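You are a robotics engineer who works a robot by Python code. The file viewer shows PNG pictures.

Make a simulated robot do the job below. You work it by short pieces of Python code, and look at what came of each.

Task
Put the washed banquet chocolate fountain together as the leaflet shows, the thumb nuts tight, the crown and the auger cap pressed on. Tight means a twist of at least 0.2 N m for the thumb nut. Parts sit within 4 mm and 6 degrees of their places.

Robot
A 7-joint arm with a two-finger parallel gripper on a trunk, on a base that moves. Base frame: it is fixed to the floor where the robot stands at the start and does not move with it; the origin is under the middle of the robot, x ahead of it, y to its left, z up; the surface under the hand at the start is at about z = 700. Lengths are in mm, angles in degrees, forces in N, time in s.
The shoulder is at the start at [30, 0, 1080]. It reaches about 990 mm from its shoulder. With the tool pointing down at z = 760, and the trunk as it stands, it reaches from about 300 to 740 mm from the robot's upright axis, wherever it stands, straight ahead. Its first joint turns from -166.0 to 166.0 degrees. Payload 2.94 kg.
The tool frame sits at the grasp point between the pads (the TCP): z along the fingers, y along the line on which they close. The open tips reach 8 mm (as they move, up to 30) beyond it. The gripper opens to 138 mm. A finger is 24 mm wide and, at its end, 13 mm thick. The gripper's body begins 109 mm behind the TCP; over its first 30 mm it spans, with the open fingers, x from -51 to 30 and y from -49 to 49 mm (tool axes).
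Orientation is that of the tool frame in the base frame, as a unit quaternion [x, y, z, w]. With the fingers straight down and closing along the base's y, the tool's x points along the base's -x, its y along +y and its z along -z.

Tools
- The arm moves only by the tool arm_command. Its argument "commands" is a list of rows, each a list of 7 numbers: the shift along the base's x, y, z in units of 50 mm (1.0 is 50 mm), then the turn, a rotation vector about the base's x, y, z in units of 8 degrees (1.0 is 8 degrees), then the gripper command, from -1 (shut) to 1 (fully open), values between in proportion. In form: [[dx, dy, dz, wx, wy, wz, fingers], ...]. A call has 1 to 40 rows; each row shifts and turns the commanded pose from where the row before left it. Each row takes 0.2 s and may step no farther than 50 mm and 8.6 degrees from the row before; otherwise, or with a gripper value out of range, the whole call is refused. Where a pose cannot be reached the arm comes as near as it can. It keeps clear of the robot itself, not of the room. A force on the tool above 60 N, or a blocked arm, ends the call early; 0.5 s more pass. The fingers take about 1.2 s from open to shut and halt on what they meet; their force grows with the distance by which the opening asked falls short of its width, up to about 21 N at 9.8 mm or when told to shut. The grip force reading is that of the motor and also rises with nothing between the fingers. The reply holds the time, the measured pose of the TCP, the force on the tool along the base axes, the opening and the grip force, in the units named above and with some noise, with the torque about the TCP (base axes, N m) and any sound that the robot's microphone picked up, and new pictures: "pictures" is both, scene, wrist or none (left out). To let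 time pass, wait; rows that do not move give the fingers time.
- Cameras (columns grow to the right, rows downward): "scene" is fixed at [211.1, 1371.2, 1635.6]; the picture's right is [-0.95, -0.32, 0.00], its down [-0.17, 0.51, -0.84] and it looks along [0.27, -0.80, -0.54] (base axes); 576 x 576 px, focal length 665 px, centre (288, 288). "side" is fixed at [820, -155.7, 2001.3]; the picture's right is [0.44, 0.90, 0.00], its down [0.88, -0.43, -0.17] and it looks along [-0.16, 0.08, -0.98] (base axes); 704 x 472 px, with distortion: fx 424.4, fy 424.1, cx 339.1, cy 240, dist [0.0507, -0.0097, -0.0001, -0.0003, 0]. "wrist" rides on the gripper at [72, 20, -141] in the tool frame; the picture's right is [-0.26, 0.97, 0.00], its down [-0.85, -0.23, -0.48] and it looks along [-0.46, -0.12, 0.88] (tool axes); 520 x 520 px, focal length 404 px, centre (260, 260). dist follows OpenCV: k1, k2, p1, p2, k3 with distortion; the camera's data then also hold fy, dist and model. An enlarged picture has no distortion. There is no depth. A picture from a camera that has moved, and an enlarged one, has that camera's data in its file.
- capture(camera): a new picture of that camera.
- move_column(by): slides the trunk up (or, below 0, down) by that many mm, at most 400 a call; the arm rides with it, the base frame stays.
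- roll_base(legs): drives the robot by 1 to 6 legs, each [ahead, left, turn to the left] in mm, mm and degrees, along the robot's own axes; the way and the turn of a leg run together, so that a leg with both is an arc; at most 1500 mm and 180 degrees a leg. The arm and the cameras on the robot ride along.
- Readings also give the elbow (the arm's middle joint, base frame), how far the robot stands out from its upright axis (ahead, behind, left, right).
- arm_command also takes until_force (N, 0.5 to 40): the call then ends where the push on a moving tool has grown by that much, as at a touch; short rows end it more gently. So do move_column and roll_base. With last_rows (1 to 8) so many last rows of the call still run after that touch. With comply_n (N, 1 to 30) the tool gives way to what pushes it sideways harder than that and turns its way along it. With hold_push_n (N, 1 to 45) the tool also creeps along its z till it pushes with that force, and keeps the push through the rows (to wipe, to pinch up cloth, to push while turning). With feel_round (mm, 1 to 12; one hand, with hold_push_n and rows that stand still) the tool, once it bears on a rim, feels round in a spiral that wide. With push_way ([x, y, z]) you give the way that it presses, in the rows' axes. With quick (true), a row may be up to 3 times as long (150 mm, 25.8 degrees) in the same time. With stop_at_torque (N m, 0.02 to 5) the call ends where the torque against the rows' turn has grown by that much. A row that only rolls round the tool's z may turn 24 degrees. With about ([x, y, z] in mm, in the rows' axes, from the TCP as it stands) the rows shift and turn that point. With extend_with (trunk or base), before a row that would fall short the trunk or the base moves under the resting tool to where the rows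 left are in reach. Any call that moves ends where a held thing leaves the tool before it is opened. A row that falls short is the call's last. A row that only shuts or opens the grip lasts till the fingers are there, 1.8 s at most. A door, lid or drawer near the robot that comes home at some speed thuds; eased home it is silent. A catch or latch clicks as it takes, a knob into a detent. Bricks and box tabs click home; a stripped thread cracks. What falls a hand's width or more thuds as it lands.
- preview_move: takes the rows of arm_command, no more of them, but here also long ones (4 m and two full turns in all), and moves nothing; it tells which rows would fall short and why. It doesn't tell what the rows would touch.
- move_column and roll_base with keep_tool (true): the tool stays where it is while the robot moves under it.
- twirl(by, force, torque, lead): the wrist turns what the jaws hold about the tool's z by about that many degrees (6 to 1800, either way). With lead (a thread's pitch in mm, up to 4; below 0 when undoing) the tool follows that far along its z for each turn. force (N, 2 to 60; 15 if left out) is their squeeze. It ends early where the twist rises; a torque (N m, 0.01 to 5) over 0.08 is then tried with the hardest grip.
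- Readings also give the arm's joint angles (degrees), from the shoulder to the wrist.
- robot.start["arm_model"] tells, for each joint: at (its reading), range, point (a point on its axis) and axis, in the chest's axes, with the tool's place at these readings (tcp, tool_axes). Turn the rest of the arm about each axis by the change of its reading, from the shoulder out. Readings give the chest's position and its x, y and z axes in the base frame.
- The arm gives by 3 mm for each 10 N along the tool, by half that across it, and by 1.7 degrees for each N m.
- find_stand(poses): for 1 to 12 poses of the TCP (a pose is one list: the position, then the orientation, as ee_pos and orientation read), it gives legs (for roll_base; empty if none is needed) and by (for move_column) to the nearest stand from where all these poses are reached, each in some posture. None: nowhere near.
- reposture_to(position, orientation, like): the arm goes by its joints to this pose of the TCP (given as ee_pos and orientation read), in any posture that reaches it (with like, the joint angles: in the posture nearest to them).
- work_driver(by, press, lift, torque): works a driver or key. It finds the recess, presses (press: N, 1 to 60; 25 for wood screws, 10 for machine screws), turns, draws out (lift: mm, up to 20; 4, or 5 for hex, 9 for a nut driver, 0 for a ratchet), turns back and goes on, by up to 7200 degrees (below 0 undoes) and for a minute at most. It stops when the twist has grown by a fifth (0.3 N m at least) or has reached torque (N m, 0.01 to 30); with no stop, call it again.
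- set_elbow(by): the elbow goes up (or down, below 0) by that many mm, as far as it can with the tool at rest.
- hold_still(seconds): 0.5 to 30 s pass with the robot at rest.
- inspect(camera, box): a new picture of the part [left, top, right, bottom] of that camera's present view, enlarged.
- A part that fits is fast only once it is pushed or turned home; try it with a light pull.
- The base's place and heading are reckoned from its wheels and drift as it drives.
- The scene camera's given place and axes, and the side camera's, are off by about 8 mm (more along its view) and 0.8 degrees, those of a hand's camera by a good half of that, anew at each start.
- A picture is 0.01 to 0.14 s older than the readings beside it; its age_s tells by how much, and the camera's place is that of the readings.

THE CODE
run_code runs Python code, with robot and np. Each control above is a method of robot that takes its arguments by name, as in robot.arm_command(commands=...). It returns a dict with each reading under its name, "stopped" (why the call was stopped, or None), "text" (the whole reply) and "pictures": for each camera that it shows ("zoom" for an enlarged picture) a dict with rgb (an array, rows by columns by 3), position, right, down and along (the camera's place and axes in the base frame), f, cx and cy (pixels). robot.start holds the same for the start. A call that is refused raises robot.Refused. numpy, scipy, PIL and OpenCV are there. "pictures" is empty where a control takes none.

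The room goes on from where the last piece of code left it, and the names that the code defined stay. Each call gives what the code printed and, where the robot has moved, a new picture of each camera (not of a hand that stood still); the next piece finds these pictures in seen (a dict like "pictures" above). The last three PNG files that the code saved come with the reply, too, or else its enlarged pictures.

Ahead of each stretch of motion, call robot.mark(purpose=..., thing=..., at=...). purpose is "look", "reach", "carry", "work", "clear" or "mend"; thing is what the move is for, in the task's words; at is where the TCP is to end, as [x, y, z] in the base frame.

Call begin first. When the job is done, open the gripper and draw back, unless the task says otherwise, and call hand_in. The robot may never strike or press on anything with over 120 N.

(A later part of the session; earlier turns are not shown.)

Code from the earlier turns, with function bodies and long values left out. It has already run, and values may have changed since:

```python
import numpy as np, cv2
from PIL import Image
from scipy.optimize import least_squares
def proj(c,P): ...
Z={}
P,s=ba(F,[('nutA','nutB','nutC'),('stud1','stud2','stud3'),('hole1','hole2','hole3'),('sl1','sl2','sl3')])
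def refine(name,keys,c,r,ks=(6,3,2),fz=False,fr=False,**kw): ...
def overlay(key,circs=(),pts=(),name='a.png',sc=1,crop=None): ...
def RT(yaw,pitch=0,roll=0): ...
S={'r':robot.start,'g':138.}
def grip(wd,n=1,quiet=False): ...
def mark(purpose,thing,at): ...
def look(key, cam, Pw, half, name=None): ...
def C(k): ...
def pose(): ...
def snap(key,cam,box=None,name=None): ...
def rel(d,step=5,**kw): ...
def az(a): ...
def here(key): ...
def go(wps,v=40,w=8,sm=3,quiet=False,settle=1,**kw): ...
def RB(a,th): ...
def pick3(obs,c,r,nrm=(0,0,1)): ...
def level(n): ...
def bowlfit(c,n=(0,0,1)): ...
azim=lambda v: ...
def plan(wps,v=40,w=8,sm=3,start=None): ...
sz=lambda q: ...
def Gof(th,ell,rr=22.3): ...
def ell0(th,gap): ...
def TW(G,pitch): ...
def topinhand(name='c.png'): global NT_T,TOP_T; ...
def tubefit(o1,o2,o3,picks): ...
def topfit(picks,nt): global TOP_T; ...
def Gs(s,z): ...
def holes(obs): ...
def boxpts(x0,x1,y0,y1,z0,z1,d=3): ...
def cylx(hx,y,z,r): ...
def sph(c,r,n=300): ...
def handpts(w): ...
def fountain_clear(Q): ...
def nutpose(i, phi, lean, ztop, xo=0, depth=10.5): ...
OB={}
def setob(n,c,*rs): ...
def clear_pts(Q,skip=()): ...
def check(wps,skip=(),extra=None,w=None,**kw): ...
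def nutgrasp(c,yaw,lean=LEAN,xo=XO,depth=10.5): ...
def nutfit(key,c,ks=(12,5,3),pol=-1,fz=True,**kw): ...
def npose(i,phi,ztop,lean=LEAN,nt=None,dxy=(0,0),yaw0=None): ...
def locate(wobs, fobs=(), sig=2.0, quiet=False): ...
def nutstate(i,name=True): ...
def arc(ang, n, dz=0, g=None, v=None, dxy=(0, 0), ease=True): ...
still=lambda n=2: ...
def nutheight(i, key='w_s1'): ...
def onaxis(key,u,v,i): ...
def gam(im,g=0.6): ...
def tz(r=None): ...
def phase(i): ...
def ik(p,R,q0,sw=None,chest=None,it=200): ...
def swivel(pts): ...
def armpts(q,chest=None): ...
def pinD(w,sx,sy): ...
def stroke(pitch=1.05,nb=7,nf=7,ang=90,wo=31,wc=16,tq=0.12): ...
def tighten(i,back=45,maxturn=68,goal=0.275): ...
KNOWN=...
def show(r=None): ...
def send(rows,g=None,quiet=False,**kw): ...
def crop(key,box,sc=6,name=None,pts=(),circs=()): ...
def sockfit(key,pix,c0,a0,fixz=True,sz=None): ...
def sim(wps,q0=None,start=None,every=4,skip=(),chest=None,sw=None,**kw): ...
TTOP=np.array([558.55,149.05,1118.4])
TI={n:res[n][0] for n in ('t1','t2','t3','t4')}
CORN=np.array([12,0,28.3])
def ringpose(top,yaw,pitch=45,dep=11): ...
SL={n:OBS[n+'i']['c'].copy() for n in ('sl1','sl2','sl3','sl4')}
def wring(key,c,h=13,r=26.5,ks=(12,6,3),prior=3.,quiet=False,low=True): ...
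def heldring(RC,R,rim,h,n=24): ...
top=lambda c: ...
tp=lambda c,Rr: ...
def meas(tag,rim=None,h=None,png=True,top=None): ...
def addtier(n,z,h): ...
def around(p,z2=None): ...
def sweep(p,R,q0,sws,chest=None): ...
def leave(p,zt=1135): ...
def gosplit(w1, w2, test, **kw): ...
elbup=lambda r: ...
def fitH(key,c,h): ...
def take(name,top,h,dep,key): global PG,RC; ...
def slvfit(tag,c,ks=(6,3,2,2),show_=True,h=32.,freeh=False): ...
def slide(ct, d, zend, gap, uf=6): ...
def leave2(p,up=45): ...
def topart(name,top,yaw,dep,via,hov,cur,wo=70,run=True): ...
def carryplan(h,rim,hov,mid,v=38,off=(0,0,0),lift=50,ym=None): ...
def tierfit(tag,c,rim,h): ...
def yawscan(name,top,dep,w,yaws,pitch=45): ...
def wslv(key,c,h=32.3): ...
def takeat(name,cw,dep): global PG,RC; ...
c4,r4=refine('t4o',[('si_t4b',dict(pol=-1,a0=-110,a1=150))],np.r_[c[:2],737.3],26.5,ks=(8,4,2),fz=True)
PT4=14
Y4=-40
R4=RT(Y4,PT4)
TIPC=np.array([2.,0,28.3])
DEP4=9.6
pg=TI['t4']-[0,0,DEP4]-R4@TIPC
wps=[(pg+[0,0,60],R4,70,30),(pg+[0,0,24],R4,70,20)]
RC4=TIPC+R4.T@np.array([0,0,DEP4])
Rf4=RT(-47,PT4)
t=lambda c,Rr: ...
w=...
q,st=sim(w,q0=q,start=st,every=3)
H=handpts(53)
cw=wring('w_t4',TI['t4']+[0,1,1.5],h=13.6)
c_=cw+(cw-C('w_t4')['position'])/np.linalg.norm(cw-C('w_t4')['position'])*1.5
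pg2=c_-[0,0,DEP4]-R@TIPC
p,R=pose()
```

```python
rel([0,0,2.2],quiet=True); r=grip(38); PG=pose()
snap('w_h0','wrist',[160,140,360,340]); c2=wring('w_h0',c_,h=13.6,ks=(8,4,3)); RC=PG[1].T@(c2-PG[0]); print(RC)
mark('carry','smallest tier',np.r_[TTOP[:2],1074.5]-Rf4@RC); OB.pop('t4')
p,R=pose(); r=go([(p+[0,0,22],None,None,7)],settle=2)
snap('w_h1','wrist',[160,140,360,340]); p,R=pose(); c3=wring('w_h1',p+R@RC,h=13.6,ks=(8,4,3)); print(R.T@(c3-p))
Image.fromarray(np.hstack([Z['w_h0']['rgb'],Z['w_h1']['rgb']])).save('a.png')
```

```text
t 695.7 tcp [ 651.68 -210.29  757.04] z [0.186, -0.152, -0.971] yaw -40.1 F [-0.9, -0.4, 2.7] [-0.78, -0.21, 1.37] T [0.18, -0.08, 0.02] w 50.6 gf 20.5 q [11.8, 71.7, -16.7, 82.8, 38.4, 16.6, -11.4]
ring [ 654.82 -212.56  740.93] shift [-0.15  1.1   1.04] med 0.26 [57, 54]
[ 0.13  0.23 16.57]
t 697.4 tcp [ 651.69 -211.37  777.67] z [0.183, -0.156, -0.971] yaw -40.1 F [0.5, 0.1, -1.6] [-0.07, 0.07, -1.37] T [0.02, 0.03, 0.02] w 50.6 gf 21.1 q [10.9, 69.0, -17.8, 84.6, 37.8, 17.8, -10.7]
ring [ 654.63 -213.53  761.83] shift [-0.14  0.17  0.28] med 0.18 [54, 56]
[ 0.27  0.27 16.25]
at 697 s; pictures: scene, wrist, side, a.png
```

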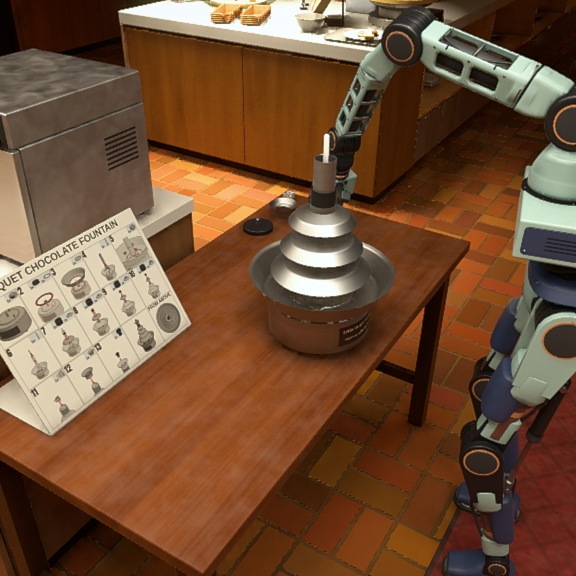

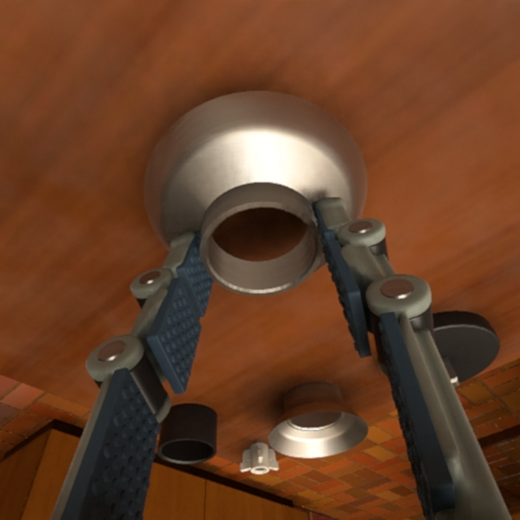

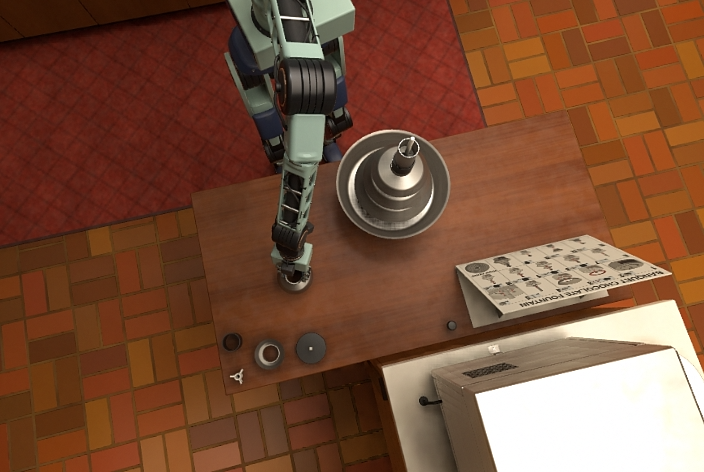

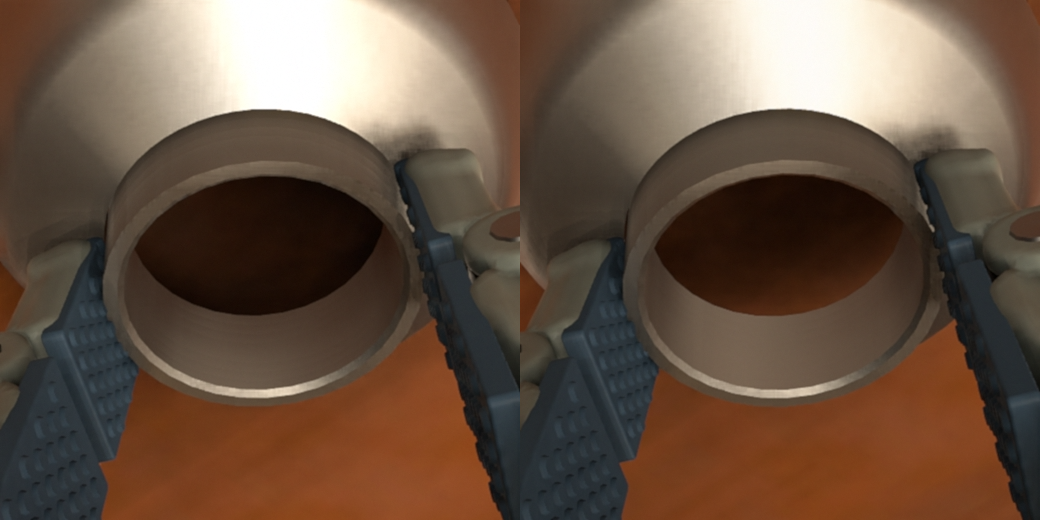

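```python
RC=np.array([-.1,.2,17.3]); t=lambda c,Rr:np.array(c)-Rr@RC; HR=heldring(RC,PG[1],55,36.8); p,R=pose()
wps=[(p+[0,3,40],None,None,16),(t([640,-100,1090],R4),R4,None,28),(t([595,35,1226],Rf4),Rf4,None,28),(t([559,146,1224],Rf4),Rf4,None,24),(t([558.5,149,1206],Rf4),Rf4,None,14),(t(TTOP+[0,0,30],Rf4),Rf4,None,16)]
check(wps,extra=HR,w=51,sm=4); r=go(wps[:-2],sm=4)
if not r['stopped']:
    snap('w_h2','wrist',[160,140,360,340]); p,R=pose(); c3=wring('w_h2',p+R@RC,h=13.6,ks=(8,4,3)); print(R.T@(c3-p))
    if np.linalg.norm(R.T@(c3-p)-RC)<3:
        r=go(wps[-2:],settle=2); c=meas('9',55,36.8)
        Image.fromarray(np.hstack([overlay('si_m9',[(c,26.5),(c-[0,0,36.8],55)],[],None,1,(116,0,588,472)),overlay('sc_m9',[(c,26.5),(c-[0,0,36.8],55)],[],None,1,(52,52,524,524))])).save('a.png')
        ct,n=tierfit('9',c,55,36.8)
```

```text
34 rows [(16.5, 'tube', 'held', 33), (20.3, 'auger', 'tip', 32), (27.7, 'table', 'held', 0), (64.5, 'f_s3', 'held', 33)] | every row is in reach
t 703.8 tcp [ 554.92  149.57 1240.34] z [0.163, -0.175, -0.971] yaw -46.7 F [-0.5, -0.1, -1.9]  T [0.0, 0.01, 0.03] w 50.6 gf 21.6 q [-63.9, 12.9, -50.5, 98.6, -2.4, 66.5, 62.2]
ring [ 557.49  147.24 1224.66] shift [-0.46  0.62  1.1 ] med 0.24 [54, 57]
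[ 0.38  0.29 16.05]
t 705.7 tcp [ 556.42  152.6  1165.43] z [0.17, -0.181, -0.969] yaw -47.3 F [-0.7, -0.3, -2.3] [0.38, -0.11, -1.41] T [-0.01, 0.02, 0.04] w 50.6 gf 20.6 q [-64.0, 18.4, -51.1, 106.6, 1.9, 54.8, 61.5]
circle [ 559.96  148.12 1109.06] r 55.14 tilt [-0.2   0.55] med 0.16 [89, 75]
collar top [ 559.48  148.89 1146.51] from rim [ 559.83  148.48 1145.85] bottom - tube top [ 1.   -0.37  6.61] med 0.12 [78, 27]
at 706 s; pictures: scene, wrist, side, a.png, c.png
```

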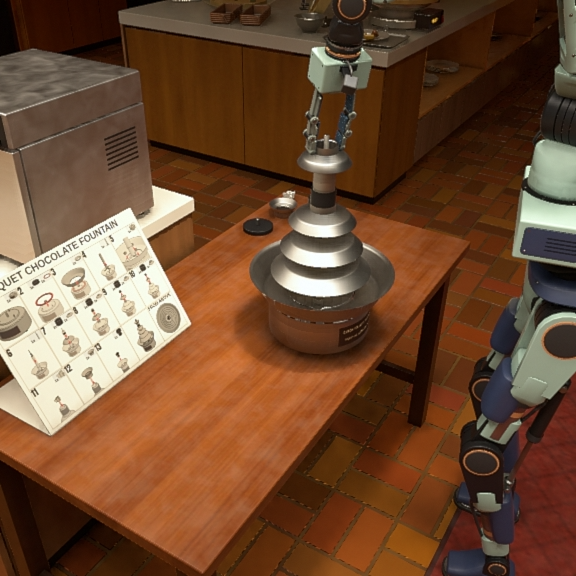

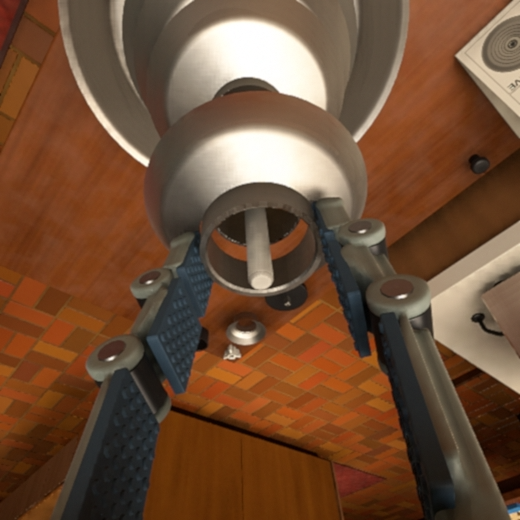

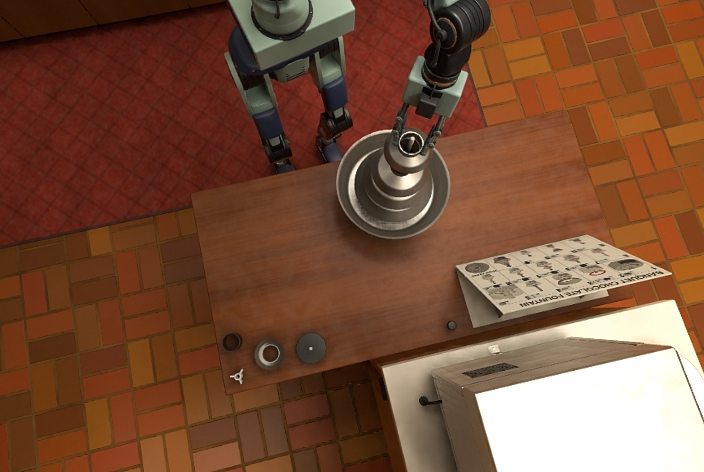

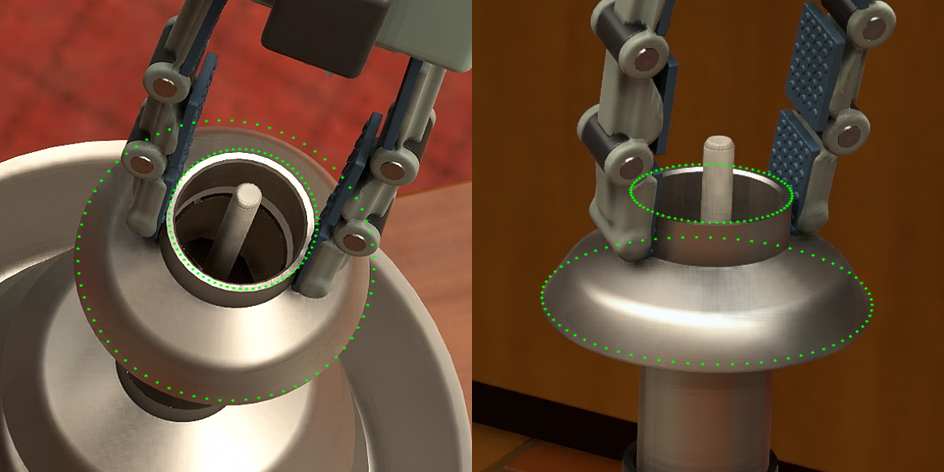

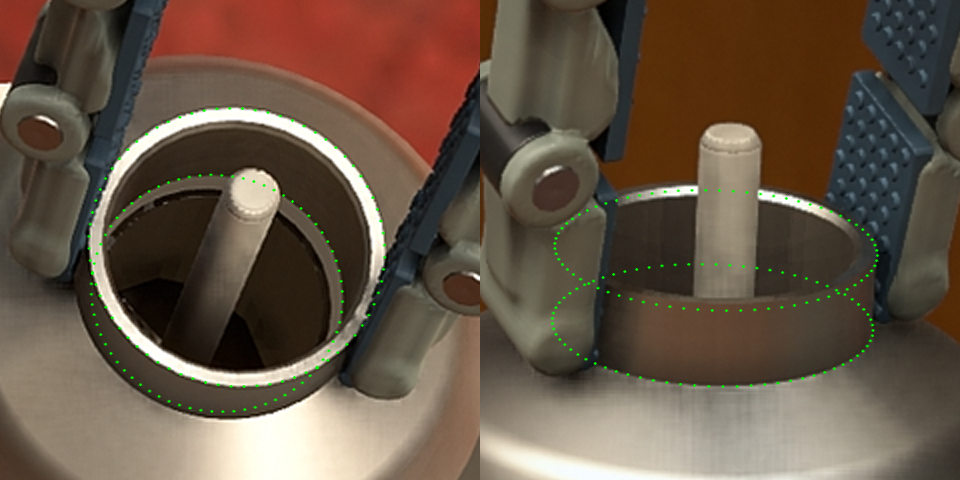

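```python
r,TZ=slide(ct,(1.2,-0.6),1074.6,6.6)
look('sc_e','scene',np.r_[TTOP[:2],1075],70,'a.png')
```

```text
t 707.9 tcp [ 555.26  152.86 1130.82] z [0.169, -0.181, -0.969] yaw -47.3 F [-0.3, 0.3, -0.7]  T [0.04, 0.02, -0.02] w 50.6 gf 20.8 q [-62.4, 21.0, -49.4, 109.7, 3.9, 49.7, 60.8]
top z 1111.9
   >> ["stopped in row 10: the force on the tool changed by as much as was asked; the commanded pose now lies on the row's line, as far along as the tool got"]
t 710.8 tcp [ 554.92  153.24 1093.36] z [0.171, -0.18, -0.969] yaw -47.3 F [0.6, 1.0, 1.1]  T [0.04, 0.02, -0.02] w 50.6 gf 21.1 q [-59.9, 24.3, -46.8, 112.4, 6.7, 44.0, 59.5]
top z 1074.4 wanted 1074.6
at 711 s; pictures: scene, wrist, side, a.png
```

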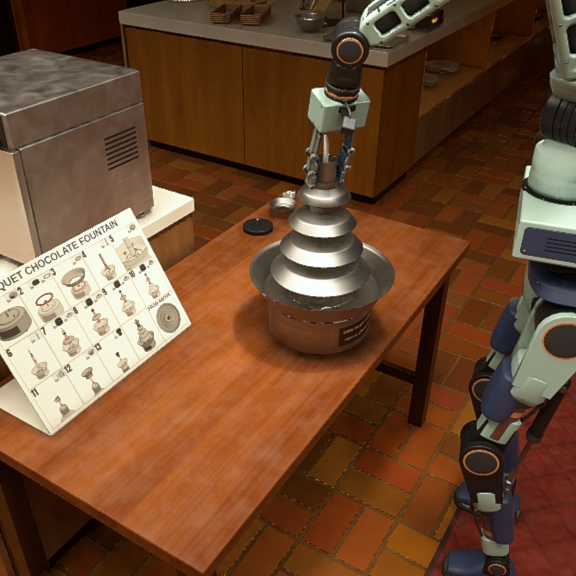

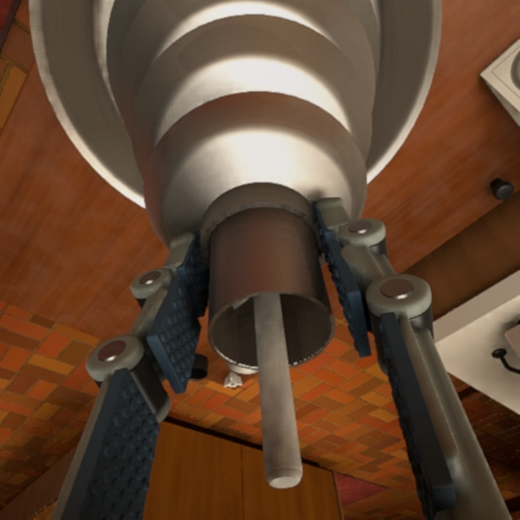

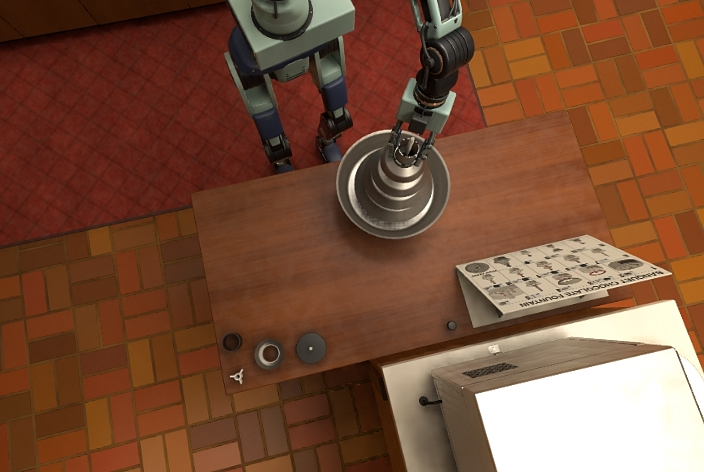

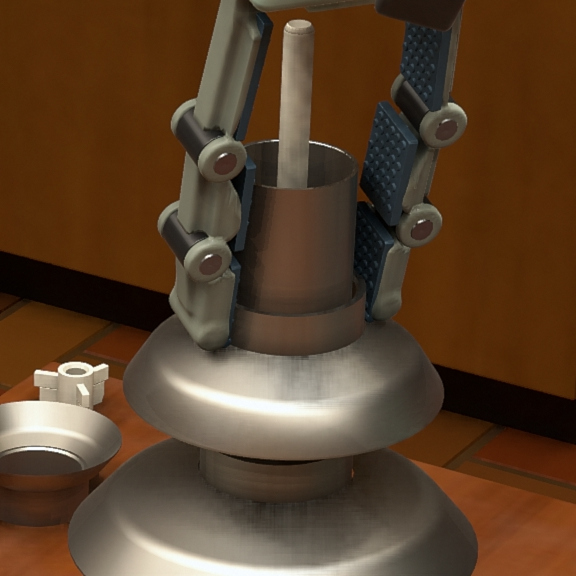

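```python
addtier('t4',1074.5,36.8)
look('sc_cr','scene',P['crown']+[0,-30,-15],40); look('si_cr','side',P['crown']+[0,-40,-15],40)
u,v=proj(C('sc_cr'),P['crown']-[0,0,15])[0]; crop('sc_cr',(int(u-110),int(v-115),int(u+110),int(v+75)),4,'a.png')
u,v=proj(C('si_cr'),P['spider']-[0,0,10])[0]; crop('si_cr',(int(u-70),int(v-65),int(u+70),int(v+65)),6,'b.png')
u,v=proj(C('si_cr'),P['crown']-[0,0,10])[0]; crop('si_cr',(int(u-105),int(v-105),int(u+105),int(v+105)),4,'c.png')
print(P['crown'],P['spider'],proj(C('si_cr'),P['spider']),proj(C('sc_cr'),P['spider']))
```

```text
[ 828.95 -376.64  733.88] [ 846.02 -484.36  723.64] [[233.85 336.57]] [[308.59 217.72]]
at 711 s; pictures: a.png, b.png, c.png
```

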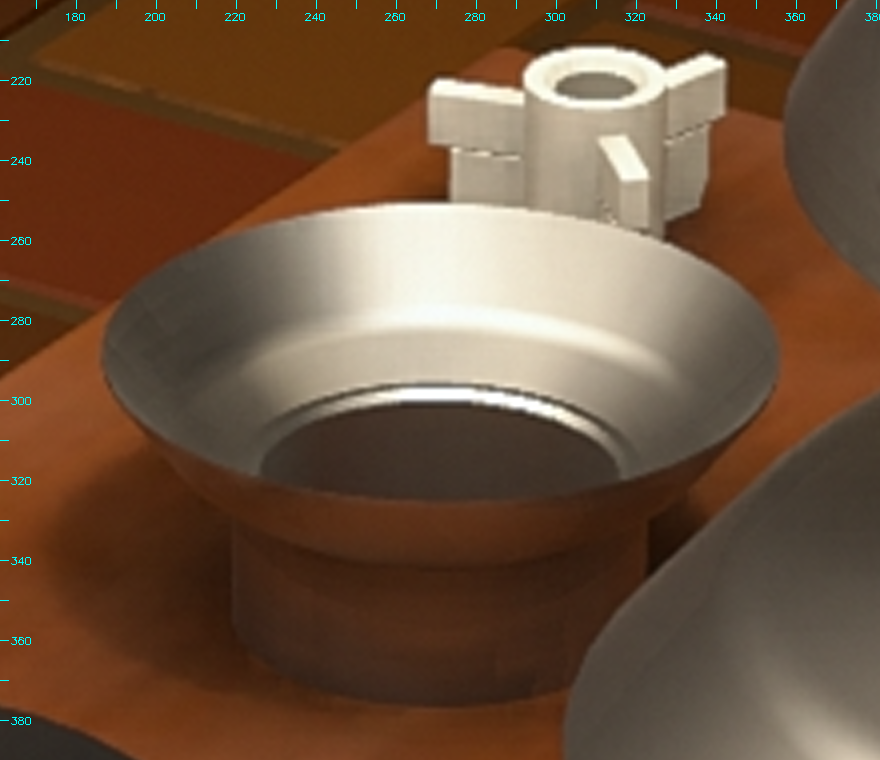

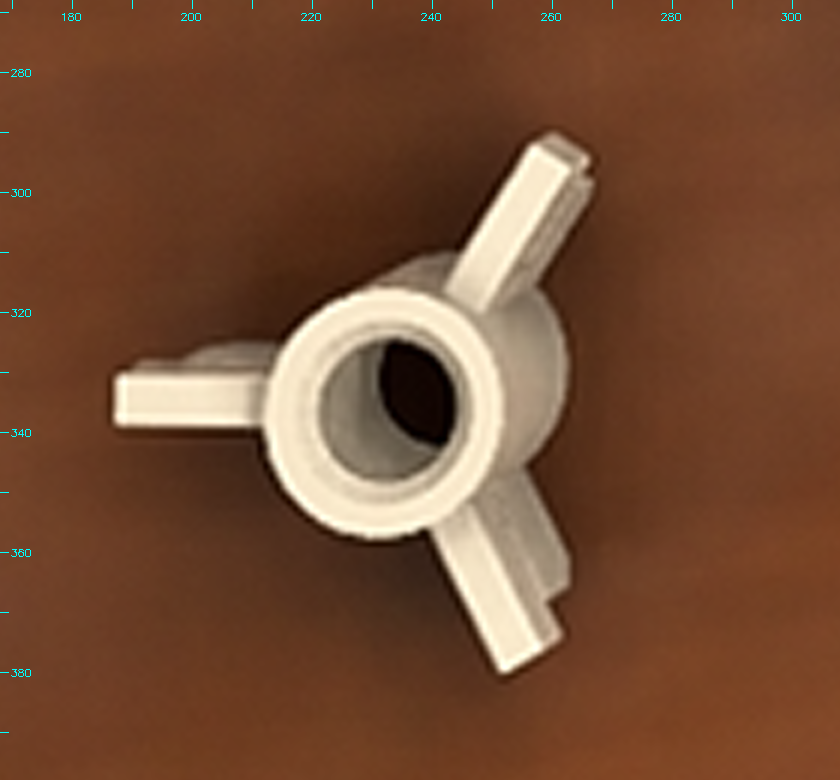

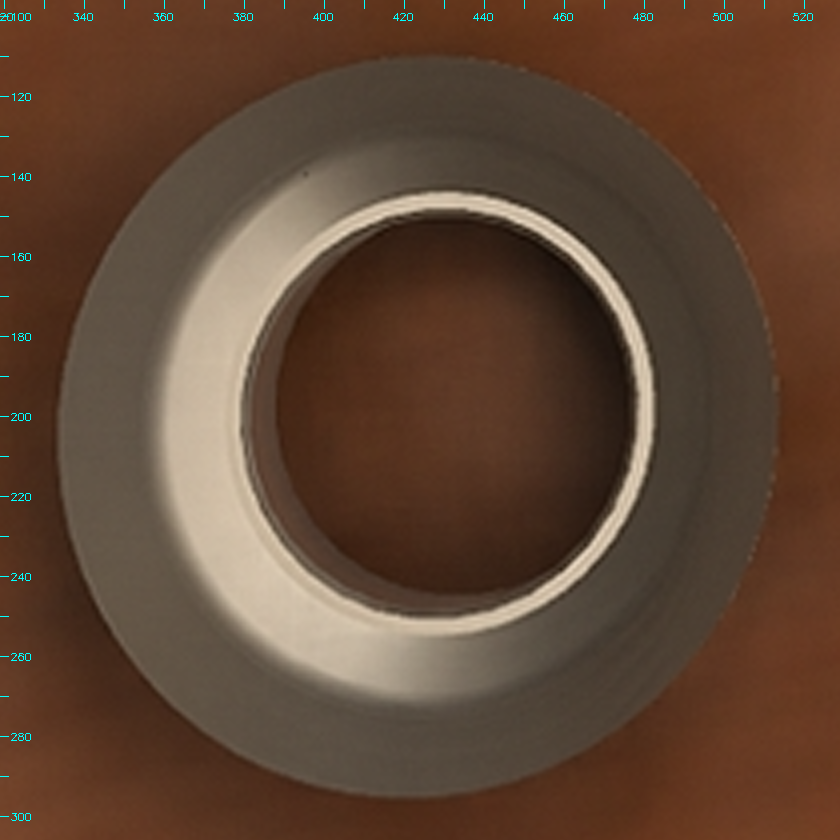

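```python
cs,rs=refine('sphub',[('si_cr',dict(pol=-1)),('sc_cr',dict(pol=-1,a0=200,a1=380))],P['spider']+[0,0,.3],10,ks=(3,2,2))
cb,rb=refine('spbore',[('si_cr',dict(pol=1))],cs-[0,0,1.2],5.7,ks=(2,2),fz=True)
ob=[('si_cr',2,-1,187.2,330.5),('si_cr',2,1,187.2,339.0),('si_cr',1,1,257.2,291.7),('si_cr',1,-1,263.5,295.5),('si_cr',0,-1,251.8,380.5),('si_cr',0,1,258.5,376.7),
    ('sc_cr',0,1,268.5,223.3),('sc_cr',0,-1,270,219.8),('sc_cr',2,-1,342.3,215.5),('sc_cr',2,1,338,213.8),('sc_cr',1,-1,316.3,245.8),('sc_cr',1,1,323,244.8)]
def tabpt(x,i,s): a=x[3]+120*i; return x[:3]+x[4]*az(a)+s*x[5]*az(a+90)
s=least_squares(lambda x:np.concatenate([proj(C(k),tabpt(x,i,sg))[0]-[u,v] for k,i,sg,u,v in ob]),np.r_[cs[:2],721,2,22.5,2.1]); SPX=s.x; print(SPX,np.round(s.fun,1))
pt=tabpt(SPX,0,1); print('tab depth',[(d,np.round(proj(C('sc_cr'),pt-[0,0,d])[0],1)) for d in (7,8,9)])
SP=np.r_[(cs[:2]+SPX[:2])/2,cs[2]]
cc,rc=refine('crownrim',['si_cr','sc_cr'],P['crown'],43,ks=(4,2,2))
ci,ri=refine('crownin',[('si_cr',dict(pol=1))],np.r_[cc[:2],718],23.8,ks=(4,2,2),fz=True)
b=azim(C('sc_cr')['position']-cc); cb2,rb2=refine('crownbot',[('sc_cr',dict(a0=b-70,a1=b+40,thr=1))],np.r_[cc[:2],700],26.5,ks=(3,2),fz=True)
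CR=cc.copy(); print(SP,CR)
overlay('sc_cr',[(cc,rc),(np.r_[cc[:2],700],26.5),(np.r_[cc[:2],718],23.8),(np.r_[cc[:2],718],26.5),(cs,10)],[tabpt(SPX,i,sg) for i in range(3) for sg in (-1,1)],'a.png',4,(161,200,381,390));
```

```text
sphub [ 845.73 -485.6   722.23] r 9.52 med 0.06 [90, 89]
spbore [ 845.76 -485.53  721.03] r 5.53 med 0.05 [90]
[ 845.76 -485.53  717.73    2.77   22.64    1.83] [ 0.2  0.  -0.3 -0.6 -0.1 -0.  -0.   0.3 -0.1  0.   0.1 -0.  -0.6 -0.3 -0.1  0.4  0.1  0.5 -0.3  0.1  0.2 -0.6  0.3 -0.2]
tab depth [(7, array([267.8, 235. ])), (8, array([267.8, 236.7])), (9, array([267.8, 238.4]))]
crownrim [ 828.85 -375.12  735.04] r 43.09 med 0.14 [90, 89]
crownin [ 828.87 -375.24  718.  ] r 24.08 med 0.08 [90]
crownbot [ 827.6  -370.92  700.  ] r 26.14 med 0.12 [90]
[ 845.74 -485.57  722.23] [ 828.85 -375.12  735.04]
at 711 s; pictures: a.png
```

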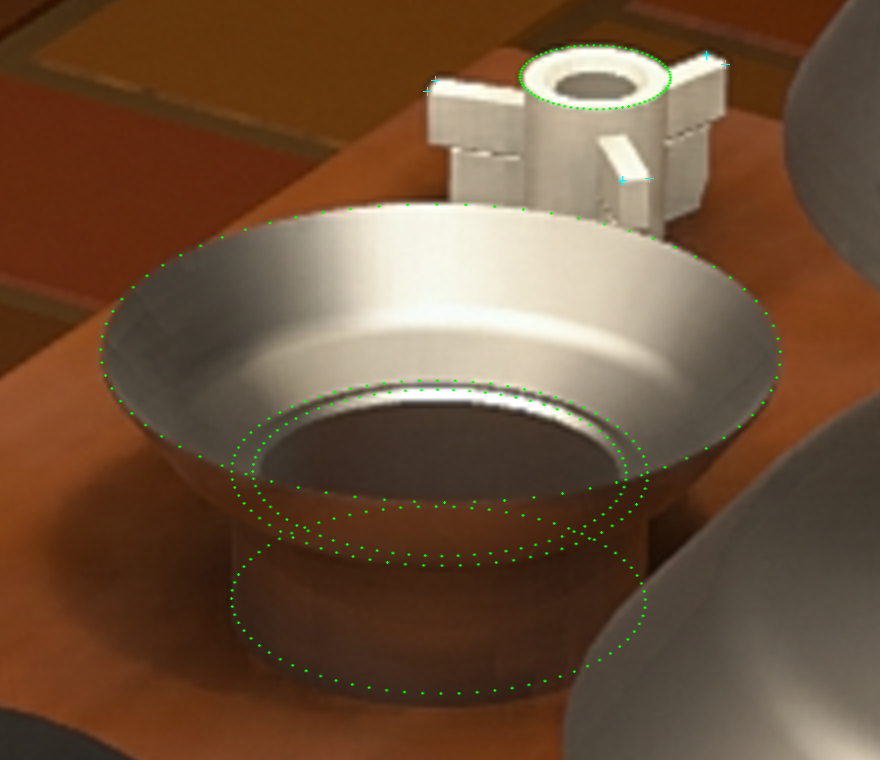

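```python
setob('spider',SP,(23,698,722.3)); setob('crown',CR,(26.5,698,718),(43,718,735))
p,R=pose(); Rs4=RT(-36,35); TIPS=np.array([3.5,0,28.3]); pg=SL['sl4']-[0,0,20]-Rs4@TIPS; DROP=265
wps=[(p+[0,0,25]-R[:,2]*5,None,None,14),(p+[-8,8,125],None,None,35),([610,20,1225],RT(-42,22),None,40),(pg+[0,0,DROP+62],Rs4,68,45)]
S['g']=70; check(wps,skip=('f_t4',)); q,st=sim(wps,every=3); S['g']=38
ch=np.array(S['r']['chest position'])-[0,0,DROP]; st=(st[0]-[0,0,DROP],st[1])
print('low trunk'); q,st=sim([(pg,Rs4)],q0=q,start=st,chest=ch,every=4)
Rf5=RT(-45,35); RCs=TIPS+Rs4.T@np.array([0,0,20.]); t=lambda c,Rr:np.array(c)-Rr@RCs
q,st=sim([(pg+[0,0,50],Rs4),(t([680,-230,1080],Rs4),Rs4),(t([595,50,1222],Rf5),Rf5),(t([558.5,149,1219],Rf5),Rf5),(t([558.5,149,1108],Rf5),Rf5)],q0=q,start=st,chest=ch,every=3)
Rsp=RT(-27.2,51); psp=SP+6.55*az(242.8)-[0,0,11]-2.5*az(-27.2)-Rsp@CORN
print('to spider'); q,st=sim([(st[0]+[-10,10,110],Rf5),([620,-20,1215],RT(-35,42)),([760,-380,930],Rsp),(psp+[0,0,50],Rsp),(psp,Rsp)],q0=q,start=st,chest=ch,every=3)
```

```text
23 rows [(11.8, 'tube', 'tip', 1), (19.7, 'f_s3', 'tip', 0), (29.3, 'auger', 'tip', 5), (52.2, 'f_t3', 'tip', 0)] | every row is in reach
0 [ 555.  153. 1098.] q [-60.  24. -47. 112.   7.  45.  60.] e 0.0 dq 1 sw 18 elbow [ 210.  177. 1545.] wrist [ 508.  202. 1361.] table 99
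3 [ 552.  156. 1151.] q [-64.  19. -50. 108.   2.  53.  62.] e 0.0 dq 4 sw 16 elbow [ 189.  156. 1559.] wrist [ 505.  205. 1415.] table 99
6 [ 562.  127. 1219.] q [-64.  13. -53. 103.  -4.  61.  61.] e 0.0 dq 3 sw 12 elbow [ 174.  125. 1571.] wrist [ 509.  181. 1481.] table 99
9 [ 607.   21. 1220.] q [-52.  15. -54. 103.  -3.  52.  44.] e 0.0 dq 6 sw 14 elbow [ 196.  116. 1568.] wrist [ 533.   88. 1473.] table 99
12 [ 642.  -97. 1185.] q [-31.  21. -49. 102.   7.  41.  24.] e 0.0 dq 8 sw 18 elbow [ 247.  101. 1553.] wrist [ 553.  -22. 1431.] table 99
15 [ 674. -216. 1145.] q [ -8.  30. -39.  96.  20.  33.   3.] e 0.0 dq 8 sw 19 elbow [ 309.   50. 1524.] wrist [ 573. -135. 1384.] table 99
18 [ 706. -336. 1104.] q [ 13.  42. -28.  82.  29.  30. -13.] e 0.0 dq 6 sw 18 elbow [ 355.  -30. 1475.] wrist [ 592. -249. 1335.] table 99
21 [ 735. -442. 1068.] q [ 27.  56. -22.  62.  32.  33. -21.] e 0.0 dq 6 sw 18 elbow [ 379. -110. 1403.] wrist [ 610. -351. 1292.] table 99
22 [ 738. -455. 1063.] q [ 28.  58. -22.  58.  33.  34. -21.] e 0.0 dq 4 sw 18 elbow [ 381. -120. 1391.] wrist [ 612. -363. 1286.] table 99
low trunk
0 [ 738. -455.  788.] q [ 29.  58. -21.  59.  33.  33. -21.] e 0.0 dq 1 sw 18 elbow [ 382. -122. 1122.] wrist [ 612. -363. 1011.] table 99
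3 [ 738. -455.  736.] q [ 30.  62. -19.  59.  34.  28. -23.] e 0.0 dq 1 sw 17 elbow [ 389. -131. 1100.] wrist [ 612. -363.  959.] table 99
0 [ 738. -455.  749.] q [ 29.  61. -20.  59.  34.  29. -23.] e 0.0 dq 1 sw 17 elbow [ 387. -128. 1106.] wrist [ 612. -363.  972.] table 99
3 [ 726. -414.  838.] q [ 24.  49. -23.  69.  31.  32. -20.] e 0.0 dq 5 sw 18 elbow [ 366.  -85. 1174.] wrist [ 600. -323. 1061.] table 99
6 [ 705. -343.  930.] q [ 12.  35. -30.  79.  25.  36. -13.] e 0.0 dq 4 sw 18 elbow [ 326.  -23. 1239.] wrist [ 579. -252. 1152.] table 99
9 [ 684. -272. 1021.] q [ -0.  24. -37.  82.  15.  44.  -2.] e 0.0 dq 4 sw 16 elbow [ 274.   24. 1279.] wrist [ 558. -181. 1243.] table 99
12 [ 660. -192. 1100.] q [-15.  14. -41.  82.   1.  53.  14.] e 0.0 dq 6 sw 12 elbow [ 218.   51. 1304.] wrist [ 536.  -98. 1322.] table 99
15 [ 630.  -91. 1151.] q [-30.   5. -38.  82. -16.  64.  36.] e 0.0 dq 7 sw 5 elbow [ 167.   56. 1317.] wrist [ 511.    9. 1374.] table 99
18 [ 600.   10. 1202.] q [-40.   4. -32.  75. -25.  80.  52.] e 0.0 dq 5 sw 3 elbow [ 156.   64. 1318.] wrist [ 487.  117. 1425.] table 99
21 [ 565.  116. 1225.] q [-50.   6. -26.  68. -30.  93.  64.] e 0.0 dq 4 sw 4 elbow [ 160.   87. 1316.] wrist [ 454.  226. 1448.] table 99
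24 [ 549.  158. 1152.] q [-55.   4. -22.  83. -33.  86.  78.] e 0.0 dq 8 sw 2 elbow [ 147.   81. 1318.] wrist [ 439.  269. 1375.] table 99
26 [ 549.  158. 1113.] q [-55.   3. -22.  90. -33.  81.  82.] e 0.0 dq 2 sw 2 elbow [ 144.   78. 1319.] wrist [ 439.  269. 1336.] table 99
to spider
0 [ 548.  160. 1126.] q [-55.   3. -22.  88. -33.  83.  80.] e 0.0 dq 2 sw 2 elbow [ 144.   79. 1319.] wrist [ 438.  270. 1349.] table 99
3 [ 547.  150. 1212.] q [-54.   5. -23.  72. -32.  93.  70.] e 0.0 dq 4 sw 3 elbow [ 151.   86. 1317.] wrist [ 433.  260. 1433.] table 99
6 [ 589.   51. 1218.] q [-47.  -0. -29.  78. -33.  80.  56.] e 0.0 dq 5 sw -0 elbow [ 136.   54. 1321.] wrist [ 455.  159. 1428.] table 99
9 [ 632.  -51. 1190.] q [-39.  -1. -38.  85. -27.  62.  42.] e 0.0 dq 6 sw -1 elbow [ 135.   42. 1321.] wrist [ 480.   53. 1390.] table 99
12 [ 667. -141. 1119.] q [-29.   5. -44.  93. -15.  41.  27.] e 0.0 dq 7 sw 4 elbow [ 164.   50. 1318.] wrist [ 504.  -38. 1312.] table 99
15 [ 702. -230. 1048.] q [ -7.  15. -35.  94.   9.  26.   1.] e 0.0 dq 9 sw 10 elbow [ 228.   38. 1301.] wrist [ 529. -130. 1233.] table 99
18 [ 737. -320.  978.] q [ 16.  27. -20.  88.  33.  18. -28.] e 0.0 dq 9 sw 10 elbow [ 288.  -22. 1266.] wrist [ 555. -221. 1154.] table 99
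21 [ 774. -402.  900.] q [ 31.  43.  -8.  75.  44.  16. -45.] e 0.0 dq 6 sw 5 elbow [ 332.  -99. 1202.] wrist [ 586. -305. 1072.] table 99
24 [ 816. -465.  810.] q [ 35.  63.  -8.  53.  45.  19. -45.] e 0.0 dq 9 sw 7 elbow [ 377. -152. 1096.] wrist [ 628. -369.  981.] table 99
27 [ 828. -484.  738.] q [ 36.  74.  -7.  41.  45.  19. -45.] e 0.0 dq 1 sw 7 elbow [ 388. -170. 1026.] wrist [ 640. -387.  910.] table 99
at 711 s; pictures: scene, wrist, side
```

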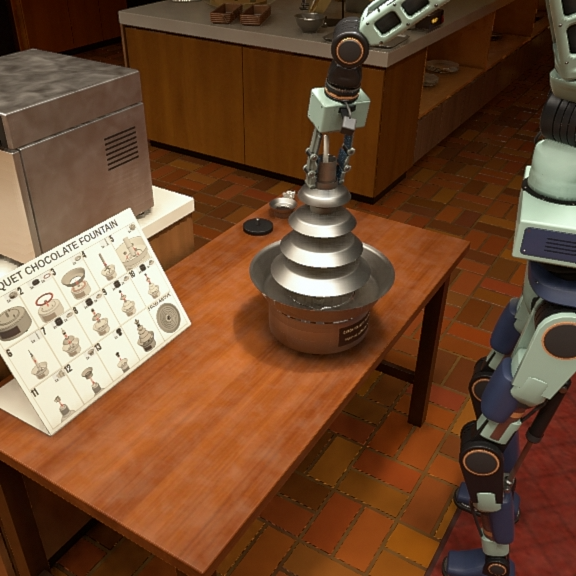

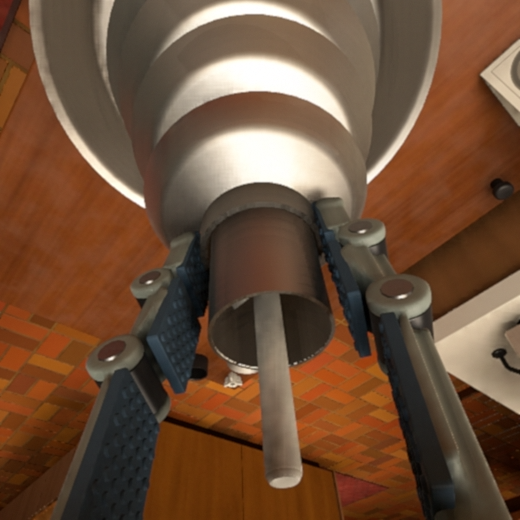

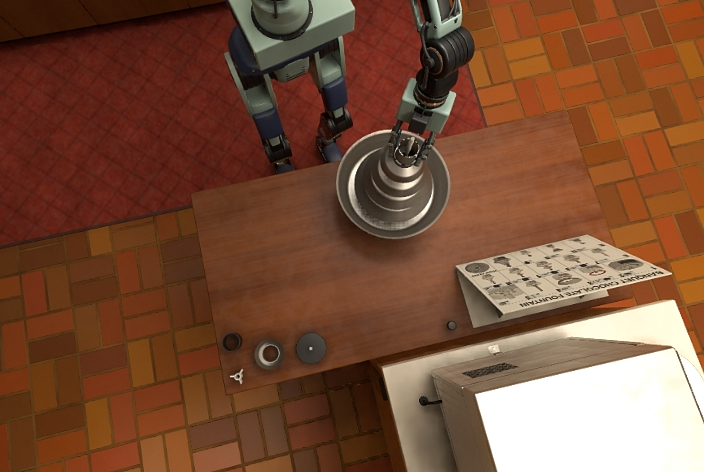

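```python
s0=robot.start['pictures']; print(robot.start['chest position'],robot.start['stands out'],robot.start['trunk travel left (down, up)'])
snap('sc_now','scene'); snap('si_now','side')
a=cv2.resize(s0['scene']['rgb'][130:576,380:576],None,fx=2,fy=2); b=cv2.resize(Z['sc_now']['rgb'][130:576,380:576],None,fx=2,fy=2)
Image.fromarray(np.hstack([a,b])).save('a.png')
a=cv2.resize(s0['side']['rgb'][0:240,180:420],None,fx=2,fy=2); b=cv2.resize(Z['si_now']['rgb'][0:240,180:420],None,fx=2,fy=2)
Image.fromarray(np.hstack([a,b])).save('b.png')
```

```text
[-0.1, 0.1, 1080.9] [483.0, 283.0, 283.0, 283.0] [-300.0, 154.0]
at 711 s; pictures: a.png, b.png
```

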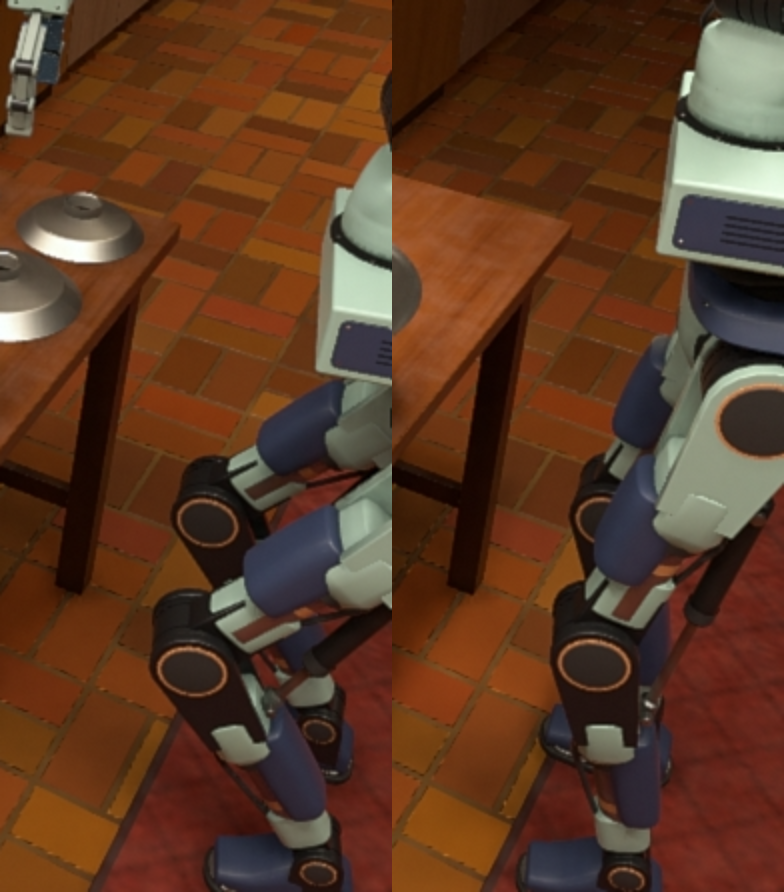

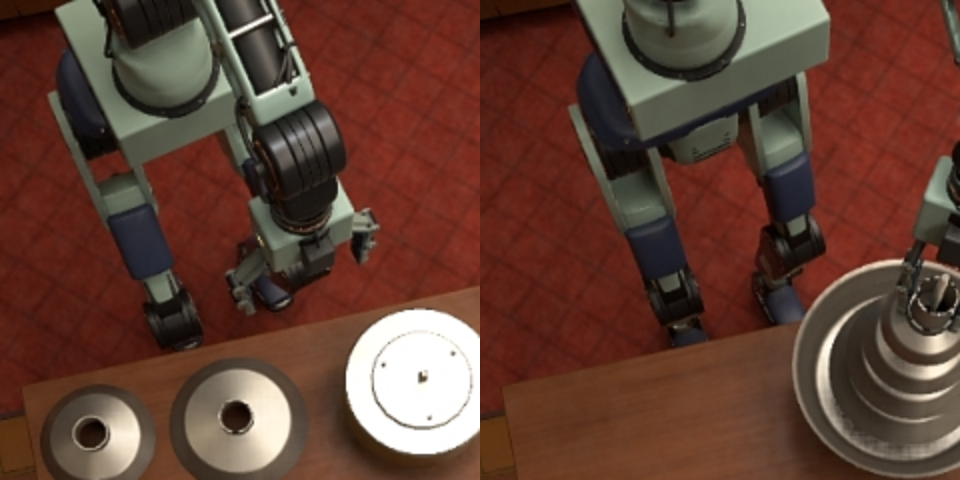

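```python
mark('clear','smallest tier',wps[1][0]); grip(70,quiet=True); mark('reach','sleeve',pg); r=go(wps)
if not r['stopped']:
    S['r']=robot.move_column(by=-DROP); print([l for l in S['r']['text'].split('\n') if l.split(':')[0] not in KNOWN]); show(); print(S['r']['chest position'],S['r']['stands out'],S['r']['robot x, y, heading'])
    look('w_sl4','wrist',SL['sl4']-[0,0,10],55); cw=wslv('w_sl4',SL['sl4']+[0,1,1])
```

```text
t 716.7 tcp [ 739.   -454.24 1062.69] z [0.462, -0.336, -0.821] yaw -36.0 F [0.4, 0.1, 0.3]  T [0.0, 0.01, 0.0] w 68.5 gf 0.1 q [29.1, 57.6, -20.5, 57.9, 30.9, 33.6, -20.1]
[]
t 720.4 tcp [ 738.5  -454.7   798.45] z [0.462, -0.337, -0.82] yaw -36.0 F [-0.1, -0.4, 0.2]  T [0.0, 0.0, -0.01] w 68.5 gf 0.1 q [28.5, 57.9, -21.8, 58.1, 32.8, 33.7, -21.1]
[74.0, 43.5, 963.7] [712.0, 283.0, 283.0, 552.0] [74.2, 43.7, 0.1]
ring [ 749.68 -462.41  732.43] shift [ 0.45 -0.6   0.43] med 0.26 [60, 60]
at 720 s; pictures: scene, wrist, side, a.png
```

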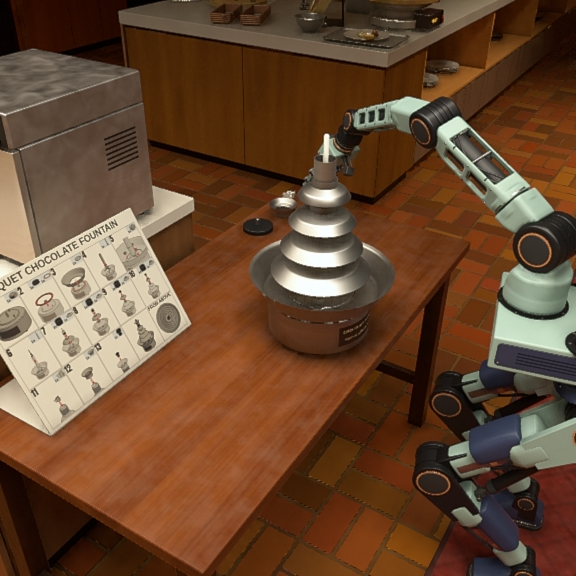

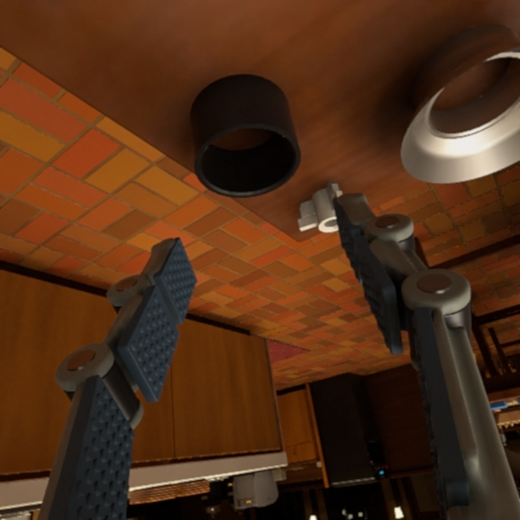

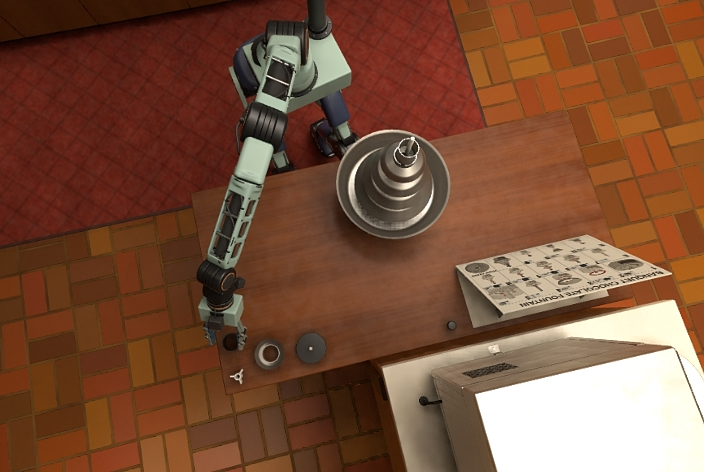

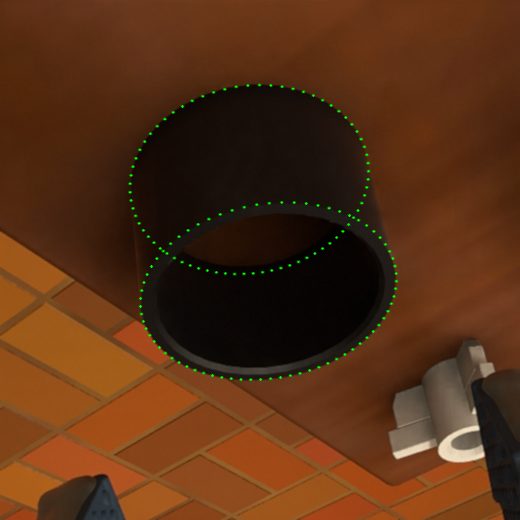

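```python
p,R=pose(); pg2=cw-[0,0,20.5]-R@TIPS; w_=[(pg2+[0,0,30],None,64,16),(pg2,None,64,7)]; check(w_,skip=('sl4',),sm=1)
r=go(w_[:1],sm=1,settle=0,quiet=True); r=go([(pose()[0]*0+pg2,None,64,7)],sm=1,until_force=4)
if not r['stopped']:
    r=grip(38); PG=pose(); RC=TIPS+PG[1].T@np.array([0,0,20.]); OB.pop('sl4'); snap('w_h0','wrist',[160,130,360,330])
    mark('carry','sleeve',np.r_[TTOP[:2],1108]-Rf5@RC)
    p,R=pose(); r=go([(p+[0,0,22],None,None,8)],settle=1); snap('w_h1','wrist',[160,130,360,330])
    Image.fromarray(np.hstack([Z['w_h0']['rgb'],Z['w_h1']['rgb']])).save('a.png')
```

```text
7 rows [(9.3, 'table', 'tip', 6), (26.6, 'crown', 'link', 6), (57.1, 'spider', 'tip', 6), (133.1, 'stand', 'link', 6)] | every row is in reach
t 722.8 tcp [ 739.63 -453.65  736.78] z [0.463, -0.336, -0.82] yaw -36.0 F [1.0, 0.1, 0.2]  T [0.01, -0.01, 0.0] w 64.5 gf 0.0 q [29.7, 62.5, -18.8, 58.9, 33.9, 27.8, -23.3]
t 723.6 tcp [ 739.58 -453.59  736.51] z [0.463, -0.336, -0.82] yaw -36.0 F [-0.6, -0.2, -0.5] [0.07, 0.07, 0.05] T [0.02, 0.06, 0.05] w 50.1 gf 21.3 q [29.7, 62.5, -18.8, 59.0, 33.9, 27.7, -23.3]
t 725.1 tcp [ 739.81 -454.11  758.82] z [0.463, -0.337, -0.82] yaw -36.0 F [0.2, 0.2, -0.3]  T [-0.01, 0.0, -0.01] w 50.1 gf 21.3 q [29.4, 60.7, -19.6, 58.8, 33.2, 29.7, -22.4]
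at 725 s; pictures: scene, wrist, side, a.png
```

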